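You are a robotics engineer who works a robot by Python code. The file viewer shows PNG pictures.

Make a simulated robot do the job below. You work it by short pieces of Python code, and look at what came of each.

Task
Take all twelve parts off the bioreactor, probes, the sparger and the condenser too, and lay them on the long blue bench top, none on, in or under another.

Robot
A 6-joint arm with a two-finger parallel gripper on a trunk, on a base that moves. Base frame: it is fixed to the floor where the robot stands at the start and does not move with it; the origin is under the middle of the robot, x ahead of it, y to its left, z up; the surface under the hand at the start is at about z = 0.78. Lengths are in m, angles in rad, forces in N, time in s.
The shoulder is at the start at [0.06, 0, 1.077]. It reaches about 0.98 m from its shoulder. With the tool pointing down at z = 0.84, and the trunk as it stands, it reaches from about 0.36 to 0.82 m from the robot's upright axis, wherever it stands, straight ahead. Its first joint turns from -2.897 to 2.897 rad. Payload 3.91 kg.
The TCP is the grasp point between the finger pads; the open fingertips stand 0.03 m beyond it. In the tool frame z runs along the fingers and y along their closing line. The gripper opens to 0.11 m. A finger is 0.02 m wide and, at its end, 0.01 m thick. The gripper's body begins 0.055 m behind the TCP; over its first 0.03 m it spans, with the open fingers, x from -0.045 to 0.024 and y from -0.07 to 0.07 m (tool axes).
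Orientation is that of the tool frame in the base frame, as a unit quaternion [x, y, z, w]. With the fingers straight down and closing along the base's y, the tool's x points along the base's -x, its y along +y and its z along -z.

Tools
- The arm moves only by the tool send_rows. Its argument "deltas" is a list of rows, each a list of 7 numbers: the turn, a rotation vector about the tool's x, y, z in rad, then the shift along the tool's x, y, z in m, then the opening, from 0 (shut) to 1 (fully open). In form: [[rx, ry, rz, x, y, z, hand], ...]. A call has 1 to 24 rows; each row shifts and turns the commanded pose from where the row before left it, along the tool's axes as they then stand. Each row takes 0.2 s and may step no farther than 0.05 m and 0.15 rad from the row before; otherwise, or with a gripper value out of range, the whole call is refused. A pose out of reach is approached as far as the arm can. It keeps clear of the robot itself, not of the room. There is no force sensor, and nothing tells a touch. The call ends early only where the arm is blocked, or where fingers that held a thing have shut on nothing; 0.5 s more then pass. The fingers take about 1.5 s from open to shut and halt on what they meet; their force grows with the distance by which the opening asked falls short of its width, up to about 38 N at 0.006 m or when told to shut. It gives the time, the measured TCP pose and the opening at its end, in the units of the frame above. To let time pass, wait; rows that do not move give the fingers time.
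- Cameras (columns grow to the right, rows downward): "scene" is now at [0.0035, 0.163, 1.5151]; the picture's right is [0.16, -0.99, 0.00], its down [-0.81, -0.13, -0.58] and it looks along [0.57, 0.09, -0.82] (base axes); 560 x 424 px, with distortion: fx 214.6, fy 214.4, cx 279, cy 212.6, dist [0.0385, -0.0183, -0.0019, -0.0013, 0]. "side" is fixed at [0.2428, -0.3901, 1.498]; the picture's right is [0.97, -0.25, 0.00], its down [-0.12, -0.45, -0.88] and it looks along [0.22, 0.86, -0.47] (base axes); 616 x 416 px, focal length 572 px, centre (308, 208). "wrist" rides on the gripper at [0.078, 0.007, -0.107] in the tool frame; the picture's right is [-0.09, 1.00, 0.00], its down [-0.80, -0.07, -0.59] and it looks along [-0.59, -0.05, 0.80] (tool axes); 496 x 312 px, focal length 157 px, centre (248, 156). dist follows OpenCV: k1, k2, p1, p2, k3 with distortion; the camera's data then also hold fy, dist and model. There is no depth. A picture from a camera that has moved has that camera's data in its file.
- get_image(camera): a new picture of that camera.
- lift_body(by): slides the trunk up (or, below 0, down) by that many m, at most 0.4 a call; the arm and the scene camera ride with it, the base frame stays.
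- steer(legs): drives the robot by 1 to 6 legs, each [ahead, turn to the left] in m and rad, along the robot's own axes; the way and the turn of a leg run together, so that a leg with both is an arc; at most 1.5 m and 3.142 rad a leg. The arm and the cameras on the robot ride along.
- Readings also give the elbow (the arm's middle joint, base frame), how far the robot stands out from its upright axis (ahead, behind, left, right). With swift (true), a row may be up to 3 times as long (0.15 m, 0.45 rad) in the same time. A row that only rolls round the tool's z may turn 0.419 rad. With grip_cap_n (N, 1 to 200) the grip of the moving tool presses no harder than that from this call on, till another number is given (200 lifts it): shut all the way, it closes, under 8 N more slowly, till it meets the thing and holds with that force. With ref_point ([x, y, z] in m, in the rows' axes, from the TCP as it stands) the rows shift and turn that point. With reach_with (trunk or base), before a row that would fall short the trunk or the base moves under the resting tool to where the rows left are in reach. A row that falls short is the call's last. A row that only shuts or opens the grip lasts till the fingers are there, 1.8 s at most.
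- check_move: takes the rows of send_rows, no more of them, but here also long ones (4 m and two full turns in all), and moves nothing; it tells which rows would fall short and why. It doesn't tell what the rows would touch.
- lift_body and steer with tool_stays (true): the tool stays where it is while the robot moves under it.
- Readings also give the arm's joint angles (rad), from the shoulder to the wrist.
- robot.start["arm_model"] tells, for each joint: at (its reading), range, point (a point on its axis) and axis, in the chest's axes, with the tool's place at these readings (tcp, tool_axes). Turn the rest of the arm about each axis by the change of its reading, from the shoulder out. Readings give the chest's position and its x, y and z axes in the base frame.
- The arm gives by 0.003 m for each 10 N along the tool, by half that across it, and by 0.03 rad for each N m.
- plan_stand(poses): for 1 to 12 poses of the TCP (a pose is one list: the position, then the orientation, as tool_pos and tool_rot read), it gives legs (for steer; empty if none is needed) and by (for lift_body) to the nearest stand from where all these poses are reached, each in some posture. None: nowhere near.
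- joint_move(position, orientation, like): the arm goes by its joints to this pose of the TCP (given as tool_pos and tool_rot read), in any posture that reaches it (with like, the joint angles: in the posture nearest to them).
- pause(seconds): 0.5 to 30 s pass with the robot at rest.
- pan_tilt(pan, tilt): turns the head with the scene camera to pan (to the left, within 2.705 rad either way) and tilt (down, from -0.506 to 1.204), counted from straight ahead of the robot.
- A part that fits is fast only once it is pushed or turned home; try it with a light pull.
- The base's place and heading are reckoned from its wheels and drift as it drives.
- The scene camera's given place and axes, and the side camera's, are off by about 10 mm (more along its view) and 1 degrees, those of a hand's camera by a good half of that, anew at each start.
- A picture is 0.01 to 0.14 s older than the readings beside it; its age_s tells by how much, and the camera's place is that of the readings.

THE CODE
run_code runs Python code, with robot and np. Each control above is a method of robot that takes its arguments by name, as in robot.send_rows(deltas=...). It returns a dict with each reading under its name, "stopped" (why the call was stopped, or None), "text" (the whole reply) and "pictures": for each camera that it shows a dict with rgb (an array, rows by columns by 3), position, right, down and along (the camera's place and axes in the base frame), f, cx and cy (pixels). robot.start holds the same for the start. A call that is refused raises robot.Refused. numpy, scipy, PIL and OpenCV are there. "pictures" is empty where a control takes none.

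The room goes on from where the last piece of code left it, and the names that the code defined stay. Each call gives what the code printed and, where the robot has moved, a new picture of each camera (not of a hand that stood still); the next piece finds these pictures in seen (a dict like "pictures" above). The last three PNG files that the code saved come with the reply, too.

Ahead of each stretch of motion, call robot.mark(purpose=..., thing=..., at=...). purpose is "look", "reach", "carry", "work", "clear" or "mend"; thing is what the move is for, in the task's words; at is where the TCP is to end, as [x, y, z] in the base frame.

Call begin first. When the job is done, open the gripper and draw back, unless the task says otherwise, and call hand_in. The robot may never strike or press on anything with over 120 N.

Request:
begin()

```text
The code runs in /workdir/runs/start0.
time: 0.0
tool_pos: [0.4775, 0.0335, 1.2122]
tool_rot: [0.0, 1.0, 0.0, 0.001]
grip_width: 0.11
joint angles: [-0.079, 0.031, 0.0, 1.801, 0.0, 1.309, 0.079]
elbow: [0.1117, 0.0028, 1.4773]
trunk travel left (down, up): [-0.502, 0.108]
robot x, y, heading: [0.006, 0.003, -0.003]
stands out: [0.521, 0.26, 0.263, 0.263]
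chest position: [-0.0002, -0.001, 1.0769]
chest axes: [[1.0, 0.0, -0.0001], [0.0, 1.0, 0.0], [0.0001, 0.0, 1.0]]
head pan, tilt: [0.161, 0.958]
at 0 s; pictures: scene, wrist, side
```

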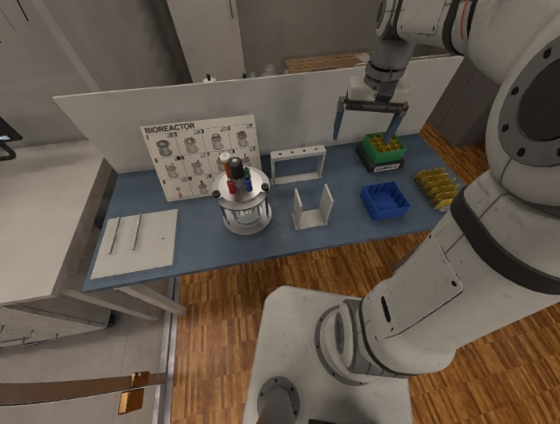

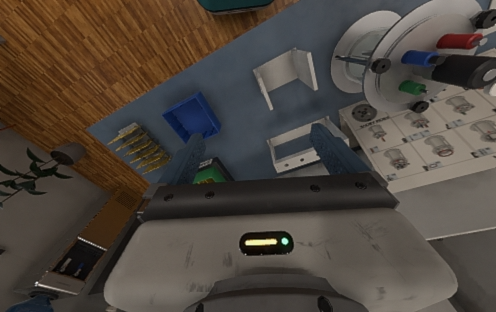

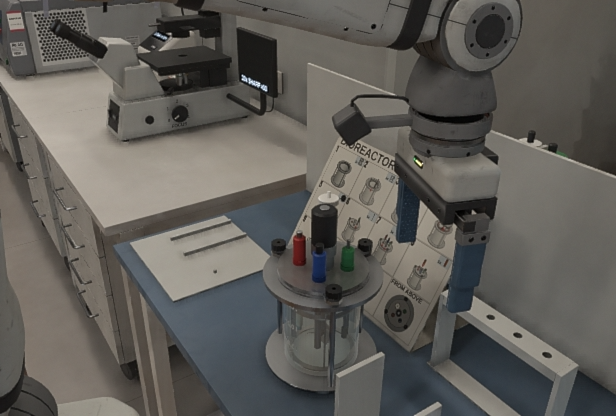

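```python
from PIL import Image
import cv2, json
print(robot.start.keys())
print(robot.start['text'])
print(robot.start['arm_model'])
P=robot.start['pictures']
for k,v in P.items():
    print(k,{a:b for a,b in v.items() if a!='rgb'})
def crop(p,box,s,name):
    im=Image.fromarray(p['rgb'] if isinstance(p,dict) else p).crop(box)
    im=im.resize((im.width*s,im.height*s),Image.BICUBIC); im.save(name)
crop(P['scene'],(130,100,340,250),6,'a.png')
crop(P['side'],(240,130,480,416),4,'b.png')
crop(P['wrist'],(310,0,496,200),5,'c.png')
```

```text
dict_keys(['stopped', 'text', 'time', 'tool_pos', 'tool_rot', 'grip_width', 'joint angles', 'elbow', 'trunk travel left (down, up)', 'robot x, y, heading', 'stands out', 'chest position', 'chest axes', 'head pan, tilt', 'pictures', 'arm_model'])
time: 0.0
tool_pos: [0.4775, 0.0335, 1.2122]
tool_rot: [0.0, 1.0, 0.0, 0.001]
grip_width: 0.11
joint angles: [-0.079, 0.031, 0.0, 1.801, 0.0, 1.309, 0.079]
elbow: [0.1117, 0.0028, 1.4773]
trunk travel left (down, up): [-0.502, 0.108]
robot x, y, heading: [0.006, 0.003, -0.003]
stands out: [0.521, 0.26, 0.263, 0.263]
chest position: [-0.0002, -0.001, 1.0769]
chest axes: [[1.0, 0.0, -0.0001], [0.0, 1.0, 0.0], [0.0001, 0.0, 1.0]]
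head pan, tilt: [0.161, 0.958]
{'at': [-0.07924, 0.03194, 0.0, 1.80135, 0.0, 1.3083, 0.07906], 'range': [[-2.86234, 2.86234], [-1.46608, 2.05949], [0.0, 0.0], [0.03491, 2.56563], [-2.86234, 2.86234], [-2.00713, 2.00713], [-3.00197, 3.00197]], 'point': [[0.0599, 0.0, -0.1598], [0.0599, 0.0, 0.0002], [0.0637, 0.0003, 0.1201], [0.1103, 0.004, 0.3988], [0.234, 0.0138, 0.4045], [0.4763, 0.033, 0.3393], [0.4763, 0.033, 0.2693]], 'axis': [[0.0001, 0.0, -1.0], [-0.0791, 0.9969, 0.0], [0.0, 0.0, 0.0], [-0.0791, 0.9969, 0.0], [0.9627, 0.0764, -0.2595], [-0.0791, 0.9969, 0.0], [0.0001, 0.0, -1.0]], 'slides': [False, False, False, False, False, False, False], 'tcp': [0.4763, 0.033, 0.1343], 'tool_axes': [[-1.0, -0.0001, -0.0001], [-0.0001, 1.0, 0.0], [0.0001, 0.0, -1.0]]}
scene {'position': array([0.0035, 0.163 , 1.5151]), 'right': array([ 0.1604, -0.987 ,  0.    ]), 'down': array([-0.8072, -0.1312, -0.5756]), 'along': array([ 0.5681,  0.0923, -0.8177]), 'f': 214.6, 'cx': 279.0, 'cy': 212.6, 'fy': 214.4, 'dist': array([ 0.0385, -0.0183, -0.0019, -0.0013,  0.    ]), 'model': 'radial', 'age_s': 0.034}
wrist {'position': array([0.3995, 0.0395, 1.3165]), 'right': array([ 8.710e-02,  9.962e-01, -4.000e-04]), 'down': array([ 0.8009, -0.0699,  0.5946]), 'along': array([ 0.5923, -0.0521, -0.804 ]), 'f': 157.1, 'cx': 248.0, 'cy': 156.0, 'age_s': 0.041}
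side {'position': array([ 0.2428, -0.3901,  1.498 ]), 'right': array([ 0.9688, -0.248 ,  0.    ]), 'down': array([-0.116 , -0.4533, -0.8838]), 'along': array([ 0.2191,  0.8562, -0.4679]), 'f': 571.5, 'cx': 308.0, 'cy': 208.0, 'age_s': 0.035}
at 0 s; pictures: a.png, b.png, c.png
```

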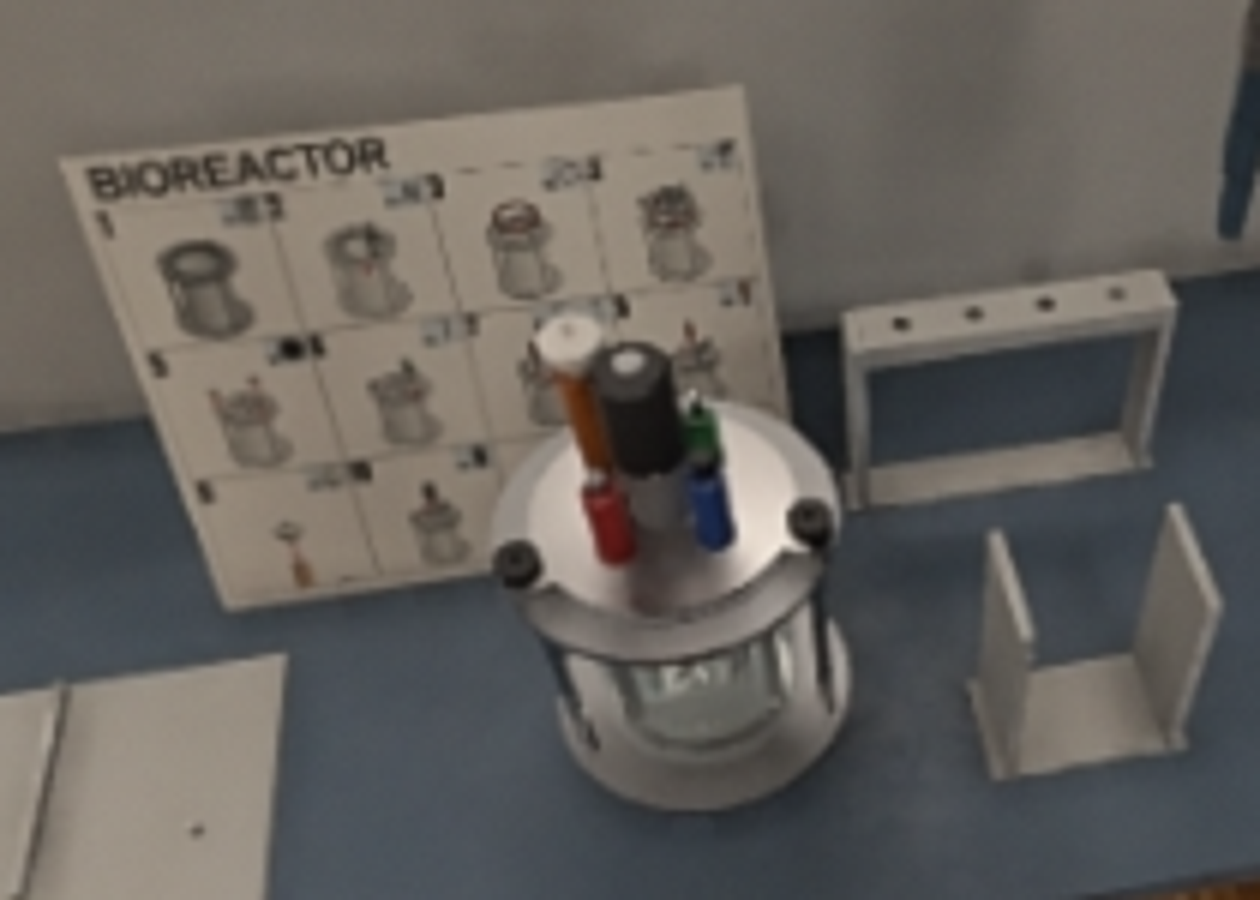

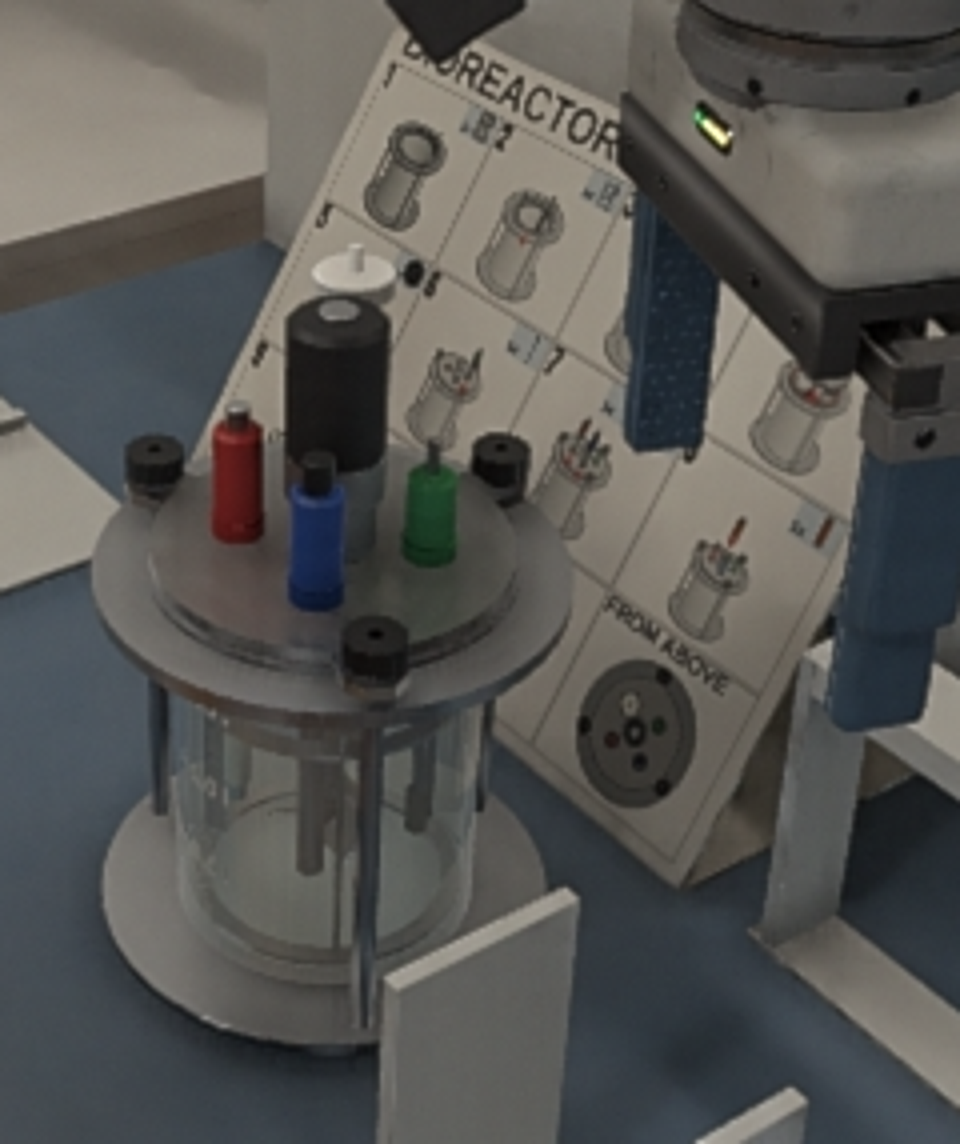

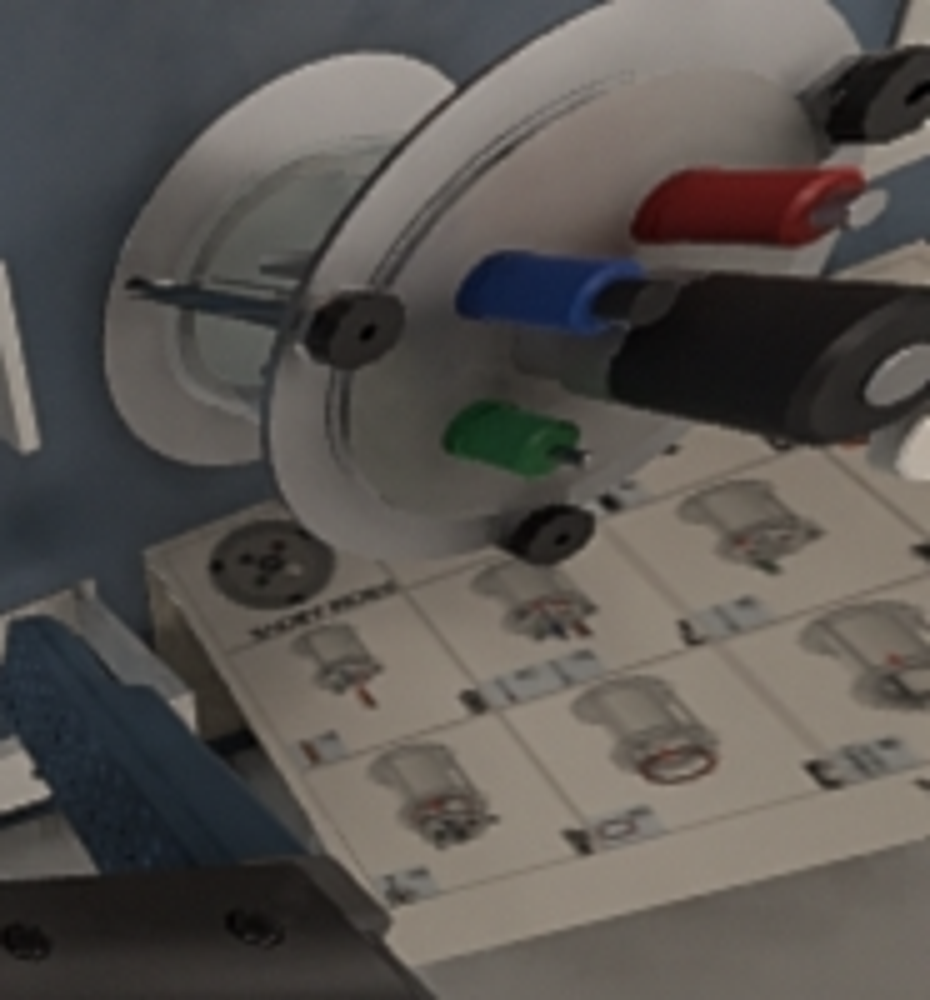

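```python
from scipy.spatial.transform import Rotation as Rot
from PIL import ImageDraw
def ray(p,u,v):
    x=(u-p['cx'])/p['f']; y=(v-p['cy'])/p.get('fy',p['f'])
    if 'dist' in p and p['dist'] is not None:
        K=np.array([[p['f'],0,p['cx']],[0,p['fy'],p['cy']],[0,0,1]])
        x,y=cv2.undistortPoints(np.array([[[u,v]]],float),K,np.array(p['dist']))[0,0]
    d=x*np.array(p['right'])+y*np.array(p['down'])+np.array(p['along'])
    return np.array(p['position']),d/np.linalg.norm(d)
def onz(p,u,v,z):
    o,d=ray(p,u,v); return o+d*(z-o[2])/d[2]
def proj(p,X):
    X=np.asarray(X,float); D=X-np.array(p['position'])
    z=D@np.array(p['along']); x=D@np.array(p['right'])/z; y=D@np.array(p['down'])/z
    if 'dist' in p and p['dist'] is not None:
        k1,k2,p1,p2,k3=p['dist']; r2=x*x+y*y; k=1+k1*r2+k2*r2**2+k3*r2**3
        x,y=x*k+2*p1*x*y+p2*(r2+2*x*x), y*k+p1*(r2+2*y*y)+2*p2*x*y
    return np.stack([p['cx']+p['f']*x,p['cy']+p.get('fy',p['f'])*y],-1)
def tri(obs):
    A=np.zeros((3,3));b=np.zeros(3);rs=[]
    for p,u,v in obs:
        o,d=ray(p,u,v);M=np.eye(3)-np.outer(d,d);A+=M;b+=M@o;rs.append((o,M))
    X=np.linalg.solve(A,b)
    return X,[round(float(np.linalg.norm(M@(X-o))),4) for o,M in rs]
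def ortho(p,z,x0,x1,y0,y1,res,name,grid=0.1):
    xs=np.arange(x1,x0,-res);ys=np.arange(y1,y0,-res)
    X,Y=np.meshgrid(xs,ys,indexing='ij')
    uv=proj(p,np.stack([X,Y,np.full_like(X,z)],-1)).astype(np.float32)
    im=Image.fromarray(cv2.remap(p['rgb'],uv[...,0],uv[...,1],cv2.INTER_CUBIC))
    d=ImageDraw.Draw(im)
    for x in np.arange(np.ceil(x0/grid)*grid,x1,grid):
        d.line([(0,(x1-x)/res),(im.width,(x1-x)/res)],fill=(255,255,0),width=1);d.text((2,(x1-x)/res),'%.2f'%x,fill=(255,255,0))
    for y in np.arange(np.ceil(y0/grid)*grid,y1,grid):
        d.line([((y1-y)/res,0),((y1-y)/res,im.height)],fill=(255,255,0),width=1);d.text(((y1-y)/res+2,2),'%.2f'%y,fill=(255,255,0))
    im.save(name);return im
np.set_printoptions(precision=4,suppress=True,linewidth=160)
S,W,D=P['scene'],P['wrist'],P['side']
def sc(u,v): return (S,130+u/6-.5,100+v/6-.5)
def sd(u,v): return (D,240+u/4-.5,130+v/4-.5)
def wr(u,v): return (W,310+u/5-.5,v/5-.5)
pts={'motor top':[sc(628,361),sd(339,312),wr(900,376)],
'red top':[sc(596,478),sd(238,408),wr(868,207)],
'blue top':[sc(706,462),sd(318,458),wr(660,298)],
'green top':[sc(695,394),sd(435,442),wr(586,458)],
'nut R':[sc(808,517),sd(375,634),wr(368,331)],
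'nut L':[sc(514,559),sd(154,447),wr(915,95)],
'nut B':[sd(501,445),wr(563,539)],
'filter':[sc(567,328),sd(356,247)],
'U corner':[sc(993,530),sd(570,892)],
'U corner2':[sc(1026,642),sd(390,985)],
'poster corner':[sd(680,886),wr(145,552)],
'rack corner':[sd(750,932),wr(93,580)],
}
for k,o in pts.items(): print(k,*tri(o))
ortho(S,0.78,0.2,0.95,-0.6,1.1,0.00125,'a.png')
```

```text
motor top [0.467  0.3704 1.0799] [0.006, 0.0032, 0.0051]
red top [0.4301 0.3851 1.034 ] [0.0055, 0.0039, 0.0041]
blue top [0.448  0.3323 1.0388] [0.0037, 0.0029, 0.0028]
green top [0.5013 0.3513 1.0283] [0.0078, 0.0032, 0.0052]
nut R [0.4584 0.2832 0.9912] [0.0066, 0.0048, 0.0032]
nut L [0.4048 0.4301 0.9917] [0.0055, 0.0048, 0.0055]
nut B [0.5397 0.3829 1.0004] [0.0007, 0.0007]
filter [0.4811 0.4058 1.09  ] [0.0008, 0.0008]
U corner [0.5035 0.1858 0.9449] [0.0086, 0.0086]
U corner2 [0.4283 0.1586 0.943 ] [0.0073, 0.0073]
poster corner [0.6203 0.3354 0.7826] [0.0014, 0.0014]
rack corner [0.6419 0.3074 0.7752] [0.0008, 0.0008]
at 0 s; pictures: a.png
```

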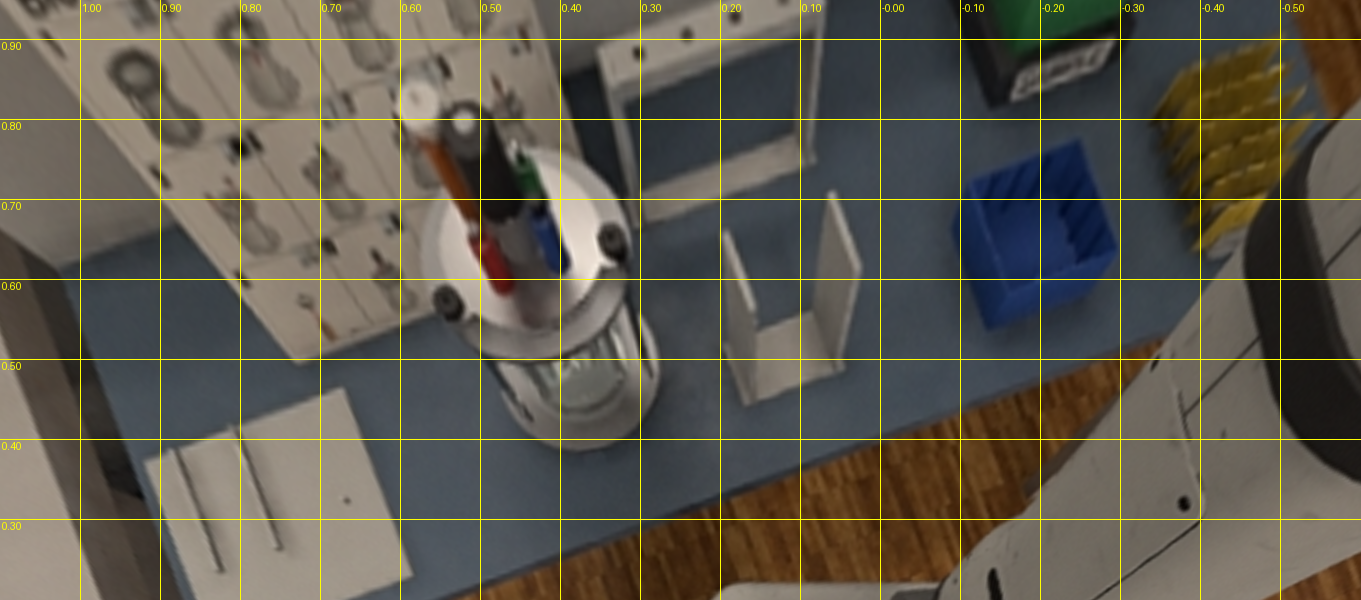

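```python
ortho(S,0.78,0.0,1.2,-0.7,1.1,0.00125,'a.png')
crop(S,(0,0,560,424),3,'b.png')
crop(D,(100,120,616,416),3,'c.png')
```

```text
at 0 s; pictures: a.png, b.png, c.png
```

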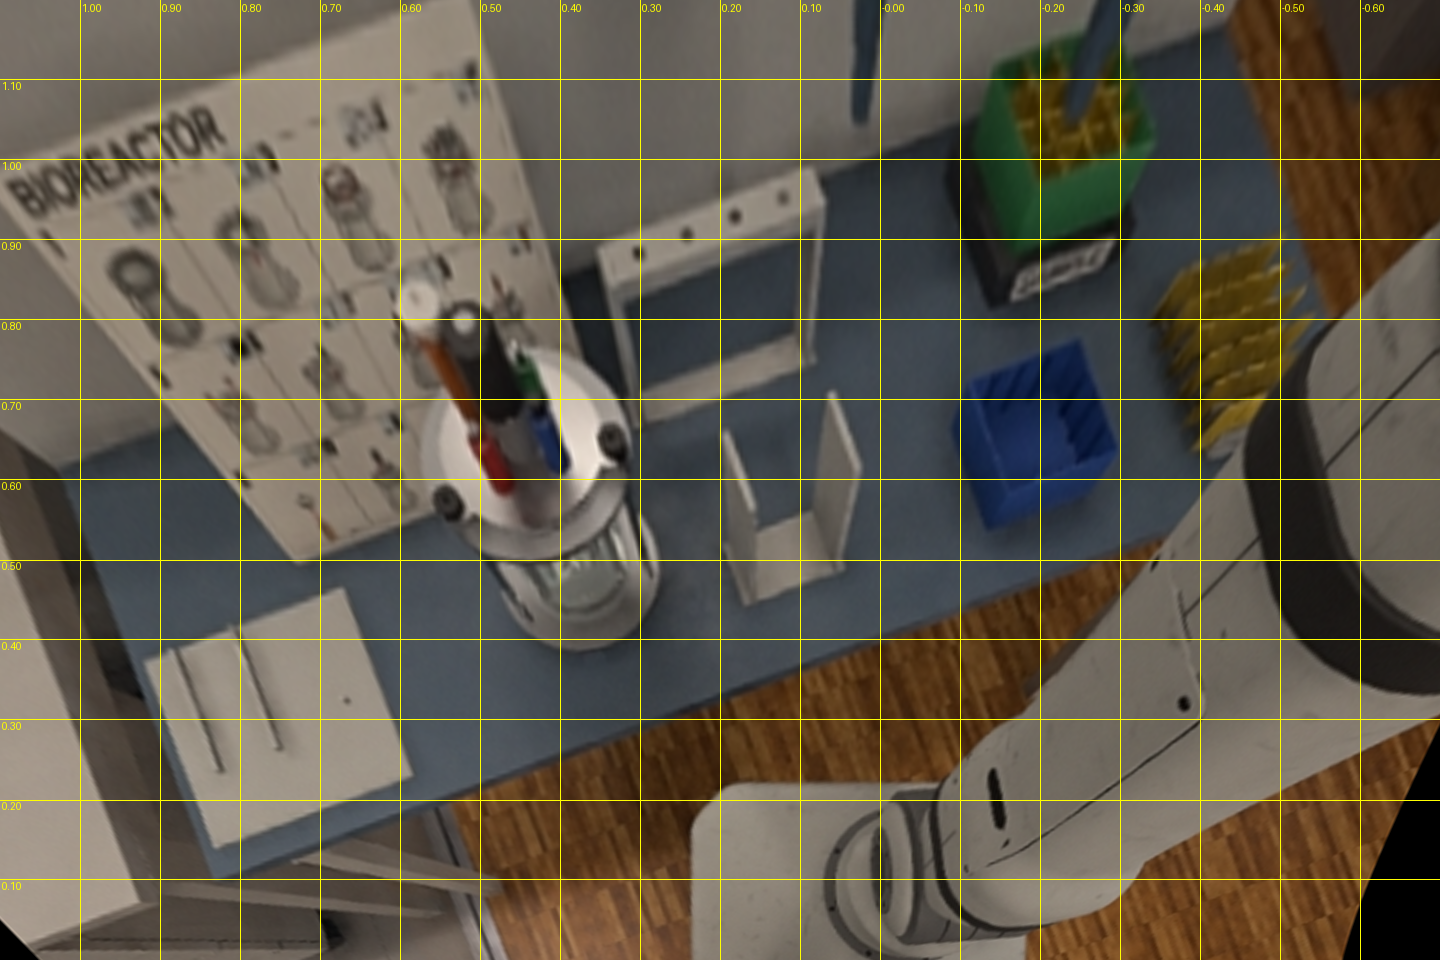

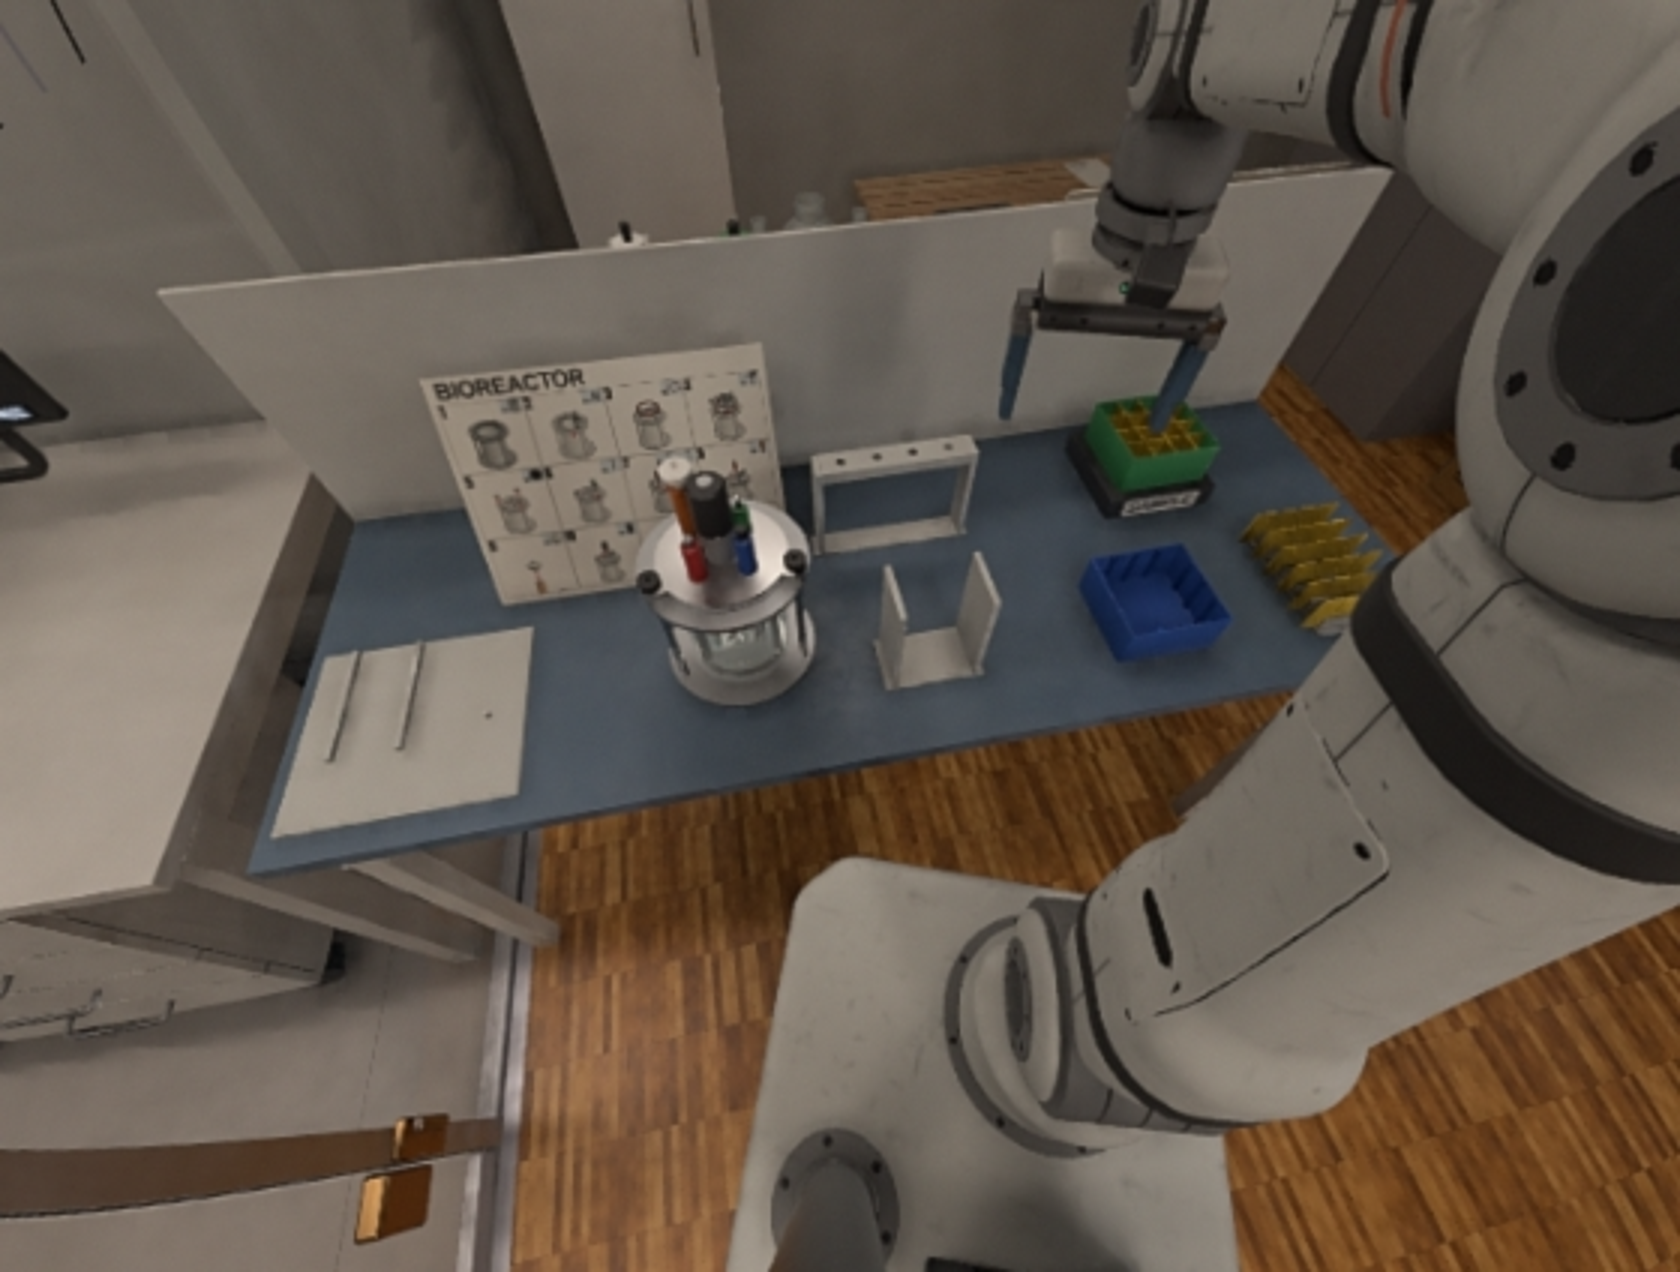

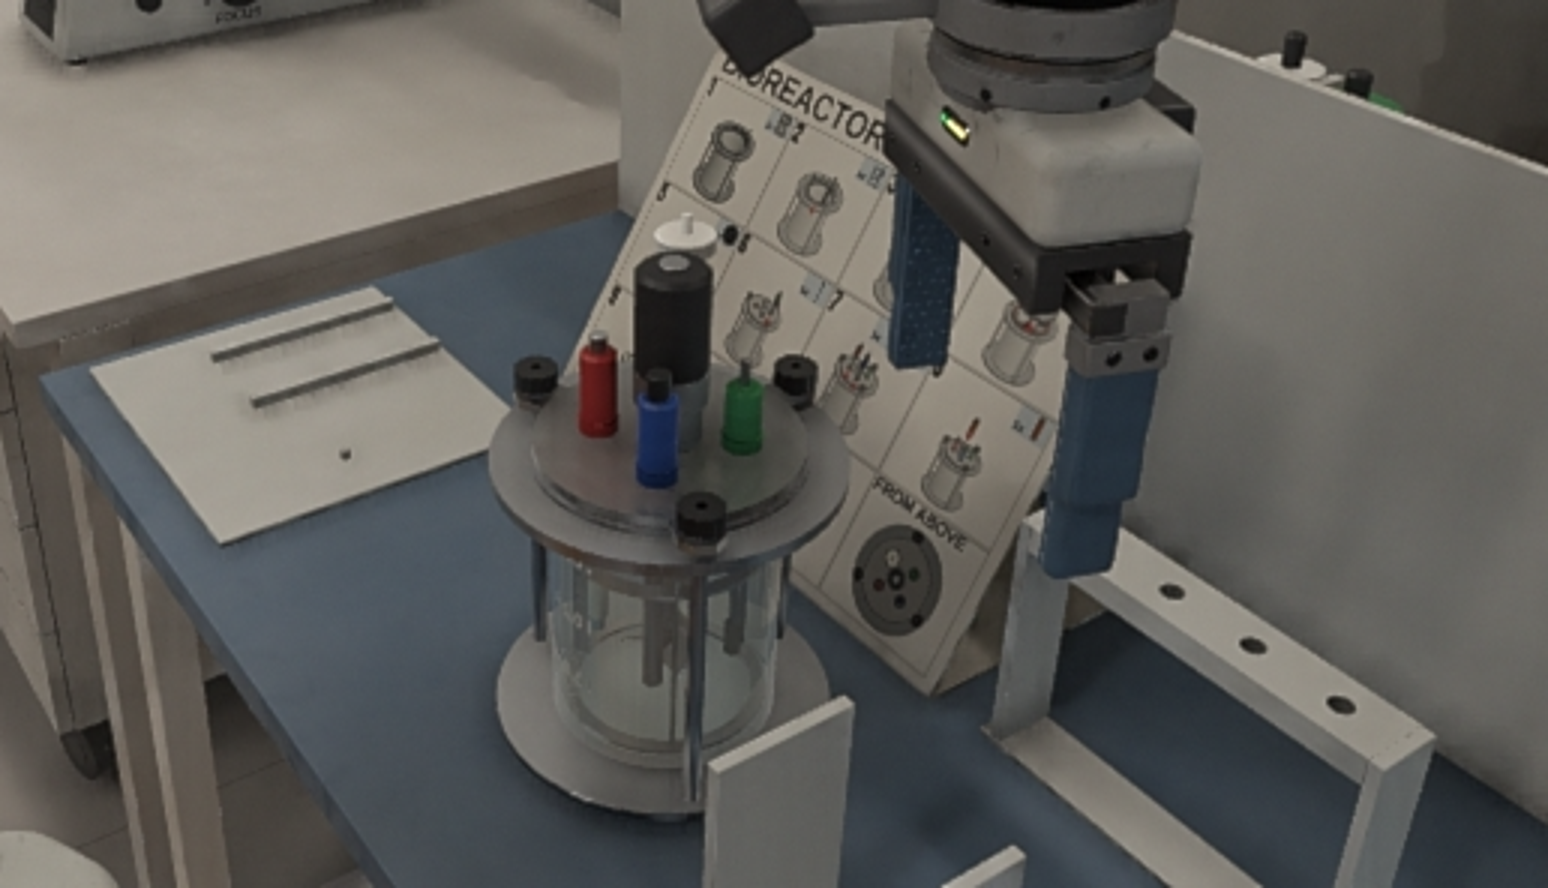

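```python
def avg(cam,n=8):
    ps=[robot.get_image(camera=cam)['pictures'][cam] for i in range(n)]
    p=dict(ps[-1]); p['rgb']=np.clip(np.mean([q['rgb'].astype(float) for q in ps],0)+.5,0,255).astype(np.uint8); return p
S0,W0,D0=avg('scene'),avg('wrist'),avg('side')
def cropg(p,box,s,name=None,g=1.0,gain=1.0):
    a=(p['rgb'] if isinstance(p,dict) else p)
    im=Image.fromarray(a).crop(box); im=im.resize((int(im.width*s),int(im.height*s)),Image.LANCZOS)
    a=np.clip((np.asarray(im)/255.)**g*gain,0,1); im=Image.fromarray((a*255).astype(np.uint8))
    if name: im.save(name)
    return im
cropg(D0,(255,180,395,400),6,'a.png',0.8,1.3)
cropg(D0,(315,135,465,355),6,'b.png',1,1.5)
im=cropg(W0,(330,80,496,200),9,None,1,1.6).rotate(180); im.save('c.png')
print(robot.get_image(camera='side')['text'])
```

```text
taken
at 0 s; pictures: a.png, b.png, c.png
```

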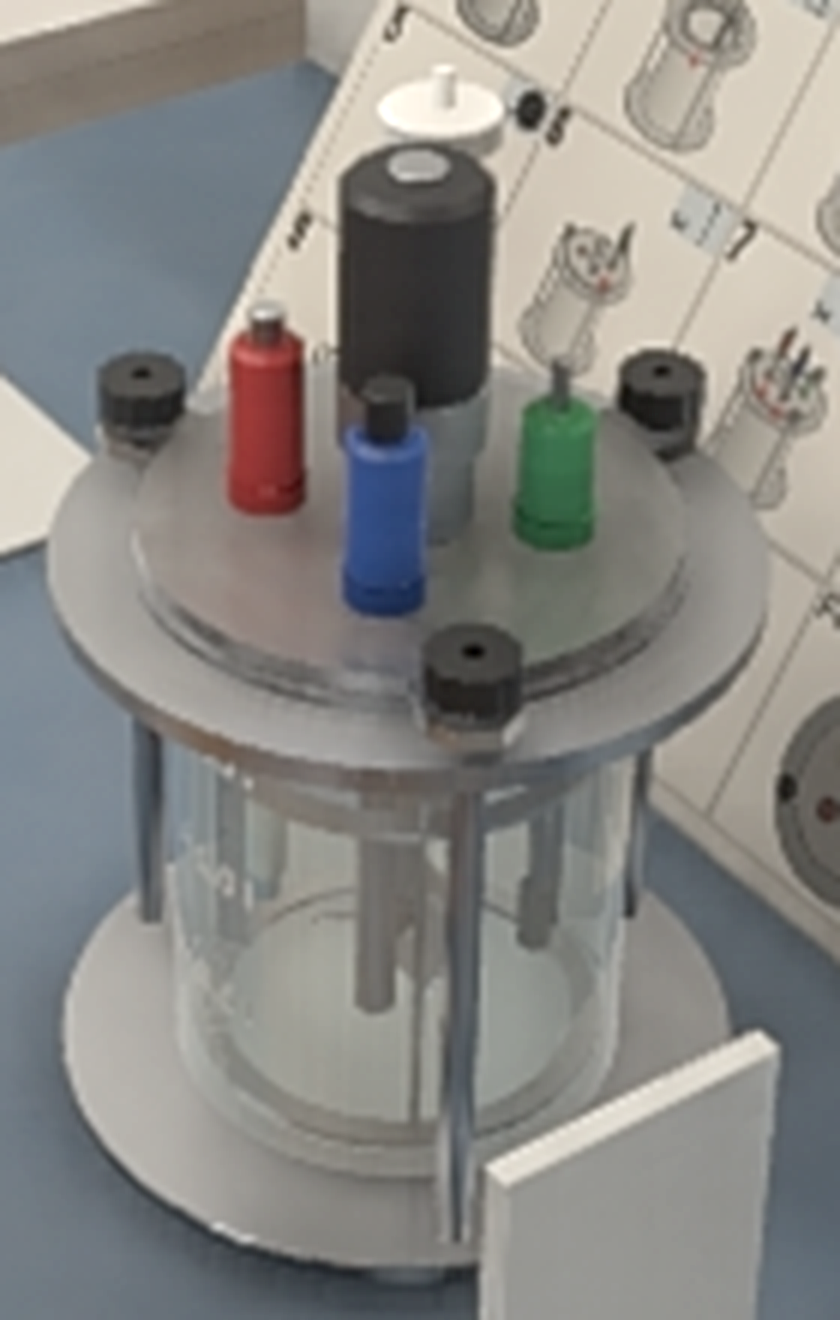

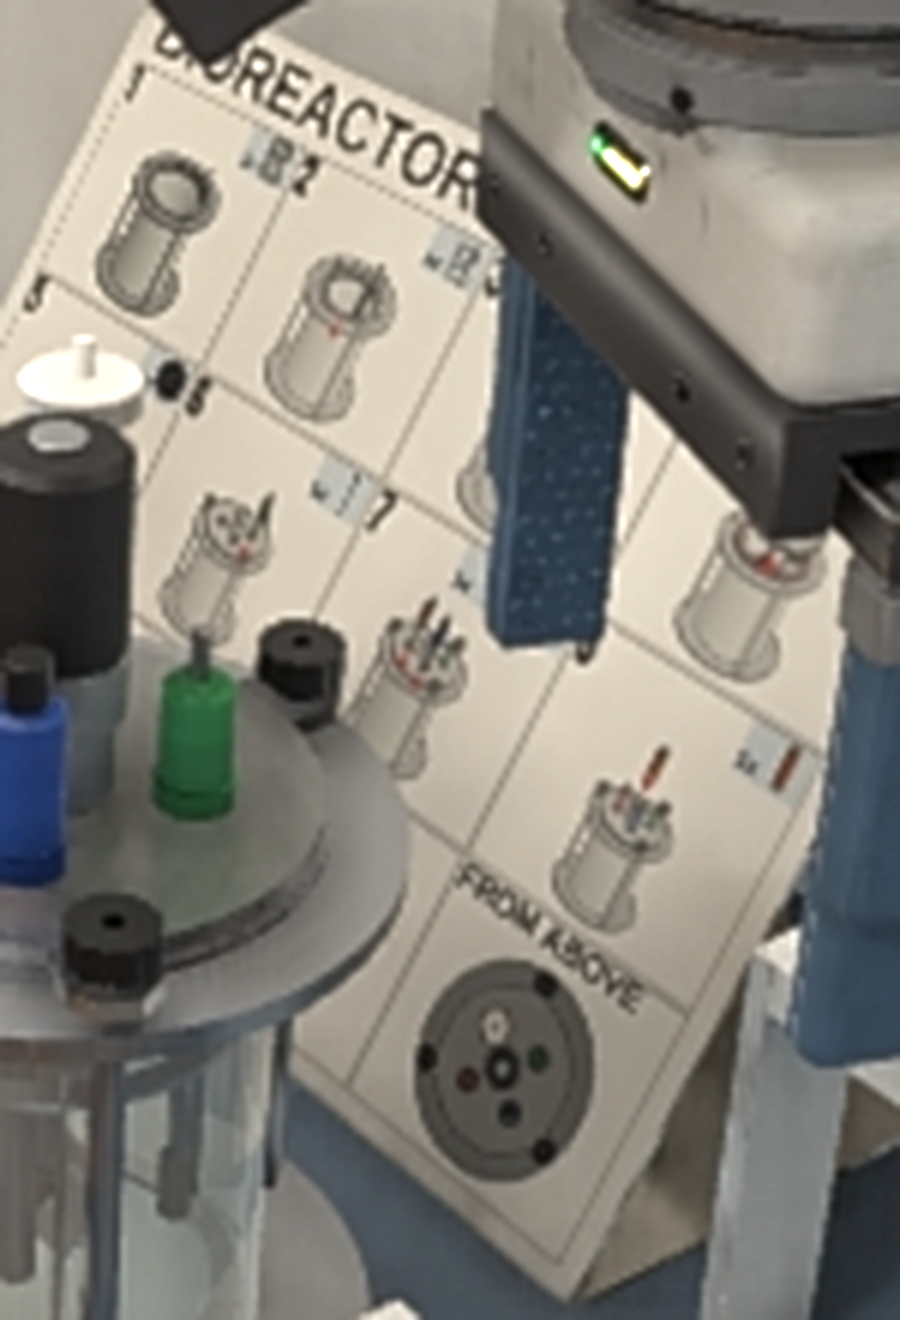

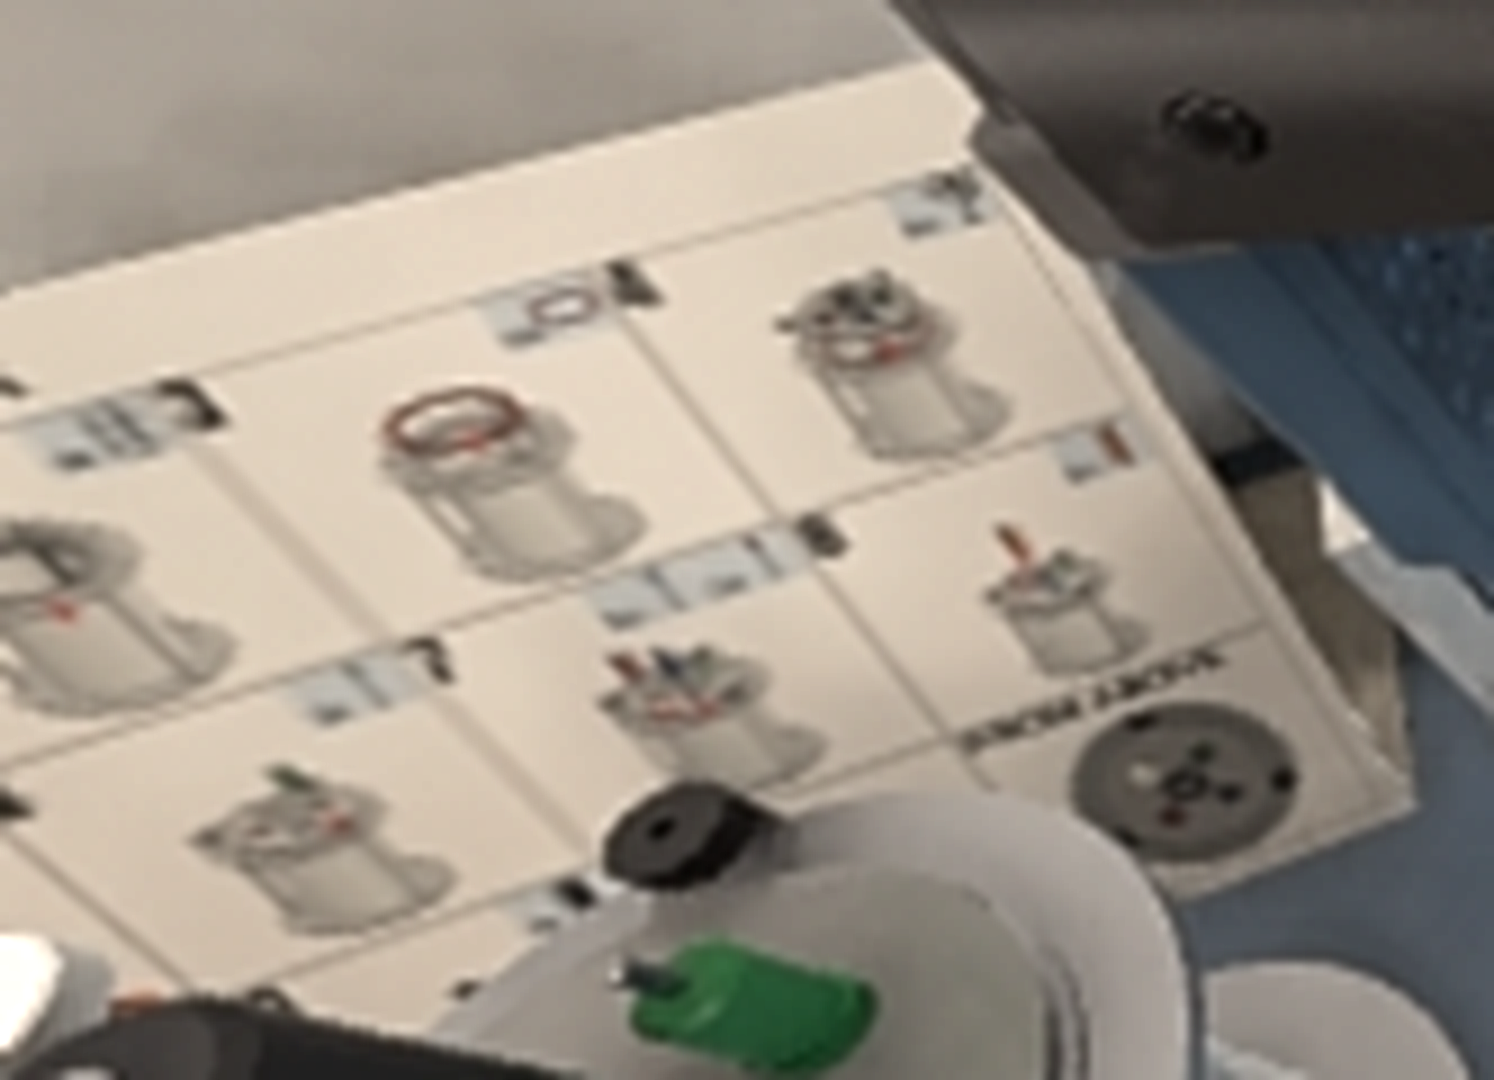

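```python
def pose(r): return np.array(r['tool_pos'],float),Rot.from_quat(r['tool_rot']).as_matrix()
def view(p,box,s,name=None,lines=(),pts=(),g=0.8,gain=1.3,ticks=True):
    im=cropg(p,box,s,None,g,gain); d=ImageDraw.Draw(im)
    f=lambda uv:((uv[0]+.5-box[0])*s,(uv[1]+.5-box[1])*s)
    for L in lines:
        d.line([f(q) for q in proj(p,np.array(L))],fill=(255,255,0),width=1)
    for X in pts:
        a,b=f(proj(p,X)); d.line([(a-5,b),(a+5,b)],fill=(255,0,255)); d.line([(a,b-5),(a,b+5)],fill=(255,0,255))
    if ticks:
        st=10 if s>=4 else 20
        for u in range((box[0]//st+1)*st,box[2],st):
            a,_=f((u,0)); d.line([(a,0),(a,6)],fill=(0,255,255)); d.text((a+2,6),str(u),fill=(0,255,255))
        for v in range((box[1]//st+1)*st,box[3],st):
            _,b=f((0,v)); d.line([(0,b),(6,b)],fill=(0,255,255)); d.text((8,b-5),str(v),fill=(0,255,255))
    if name: im.save(name)
    return im
def fingers(t,R,w):
    L=[]
    for s in (1,-1):
        y=s*w/2;y2=s*(w/2+.01)
        for l in ([[-.01,y,-.04],[-.01,y,.03],[.01,y,.03],[.01,y,-.04]],[[-.01,y,.03],[-.01,y2,.03],[.01,y2,.03],[.01,y,.03]]):
            L.append(np.array(l)@R.T+t)
    return L
t0,R0=pose(robot.start)
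view(D0,(380,160,510,330),7,'a.png',fingers(t0,R0,.11))
view(S0,(320,70,420,160),10,'b.png',fingers(t0,R0,.11))
view(W0,(140,100,400,220),6,'c.png',fingers(t0,R0,.11))
```

```text
at 0 s; pictures: a.png, b.png, c.png
```

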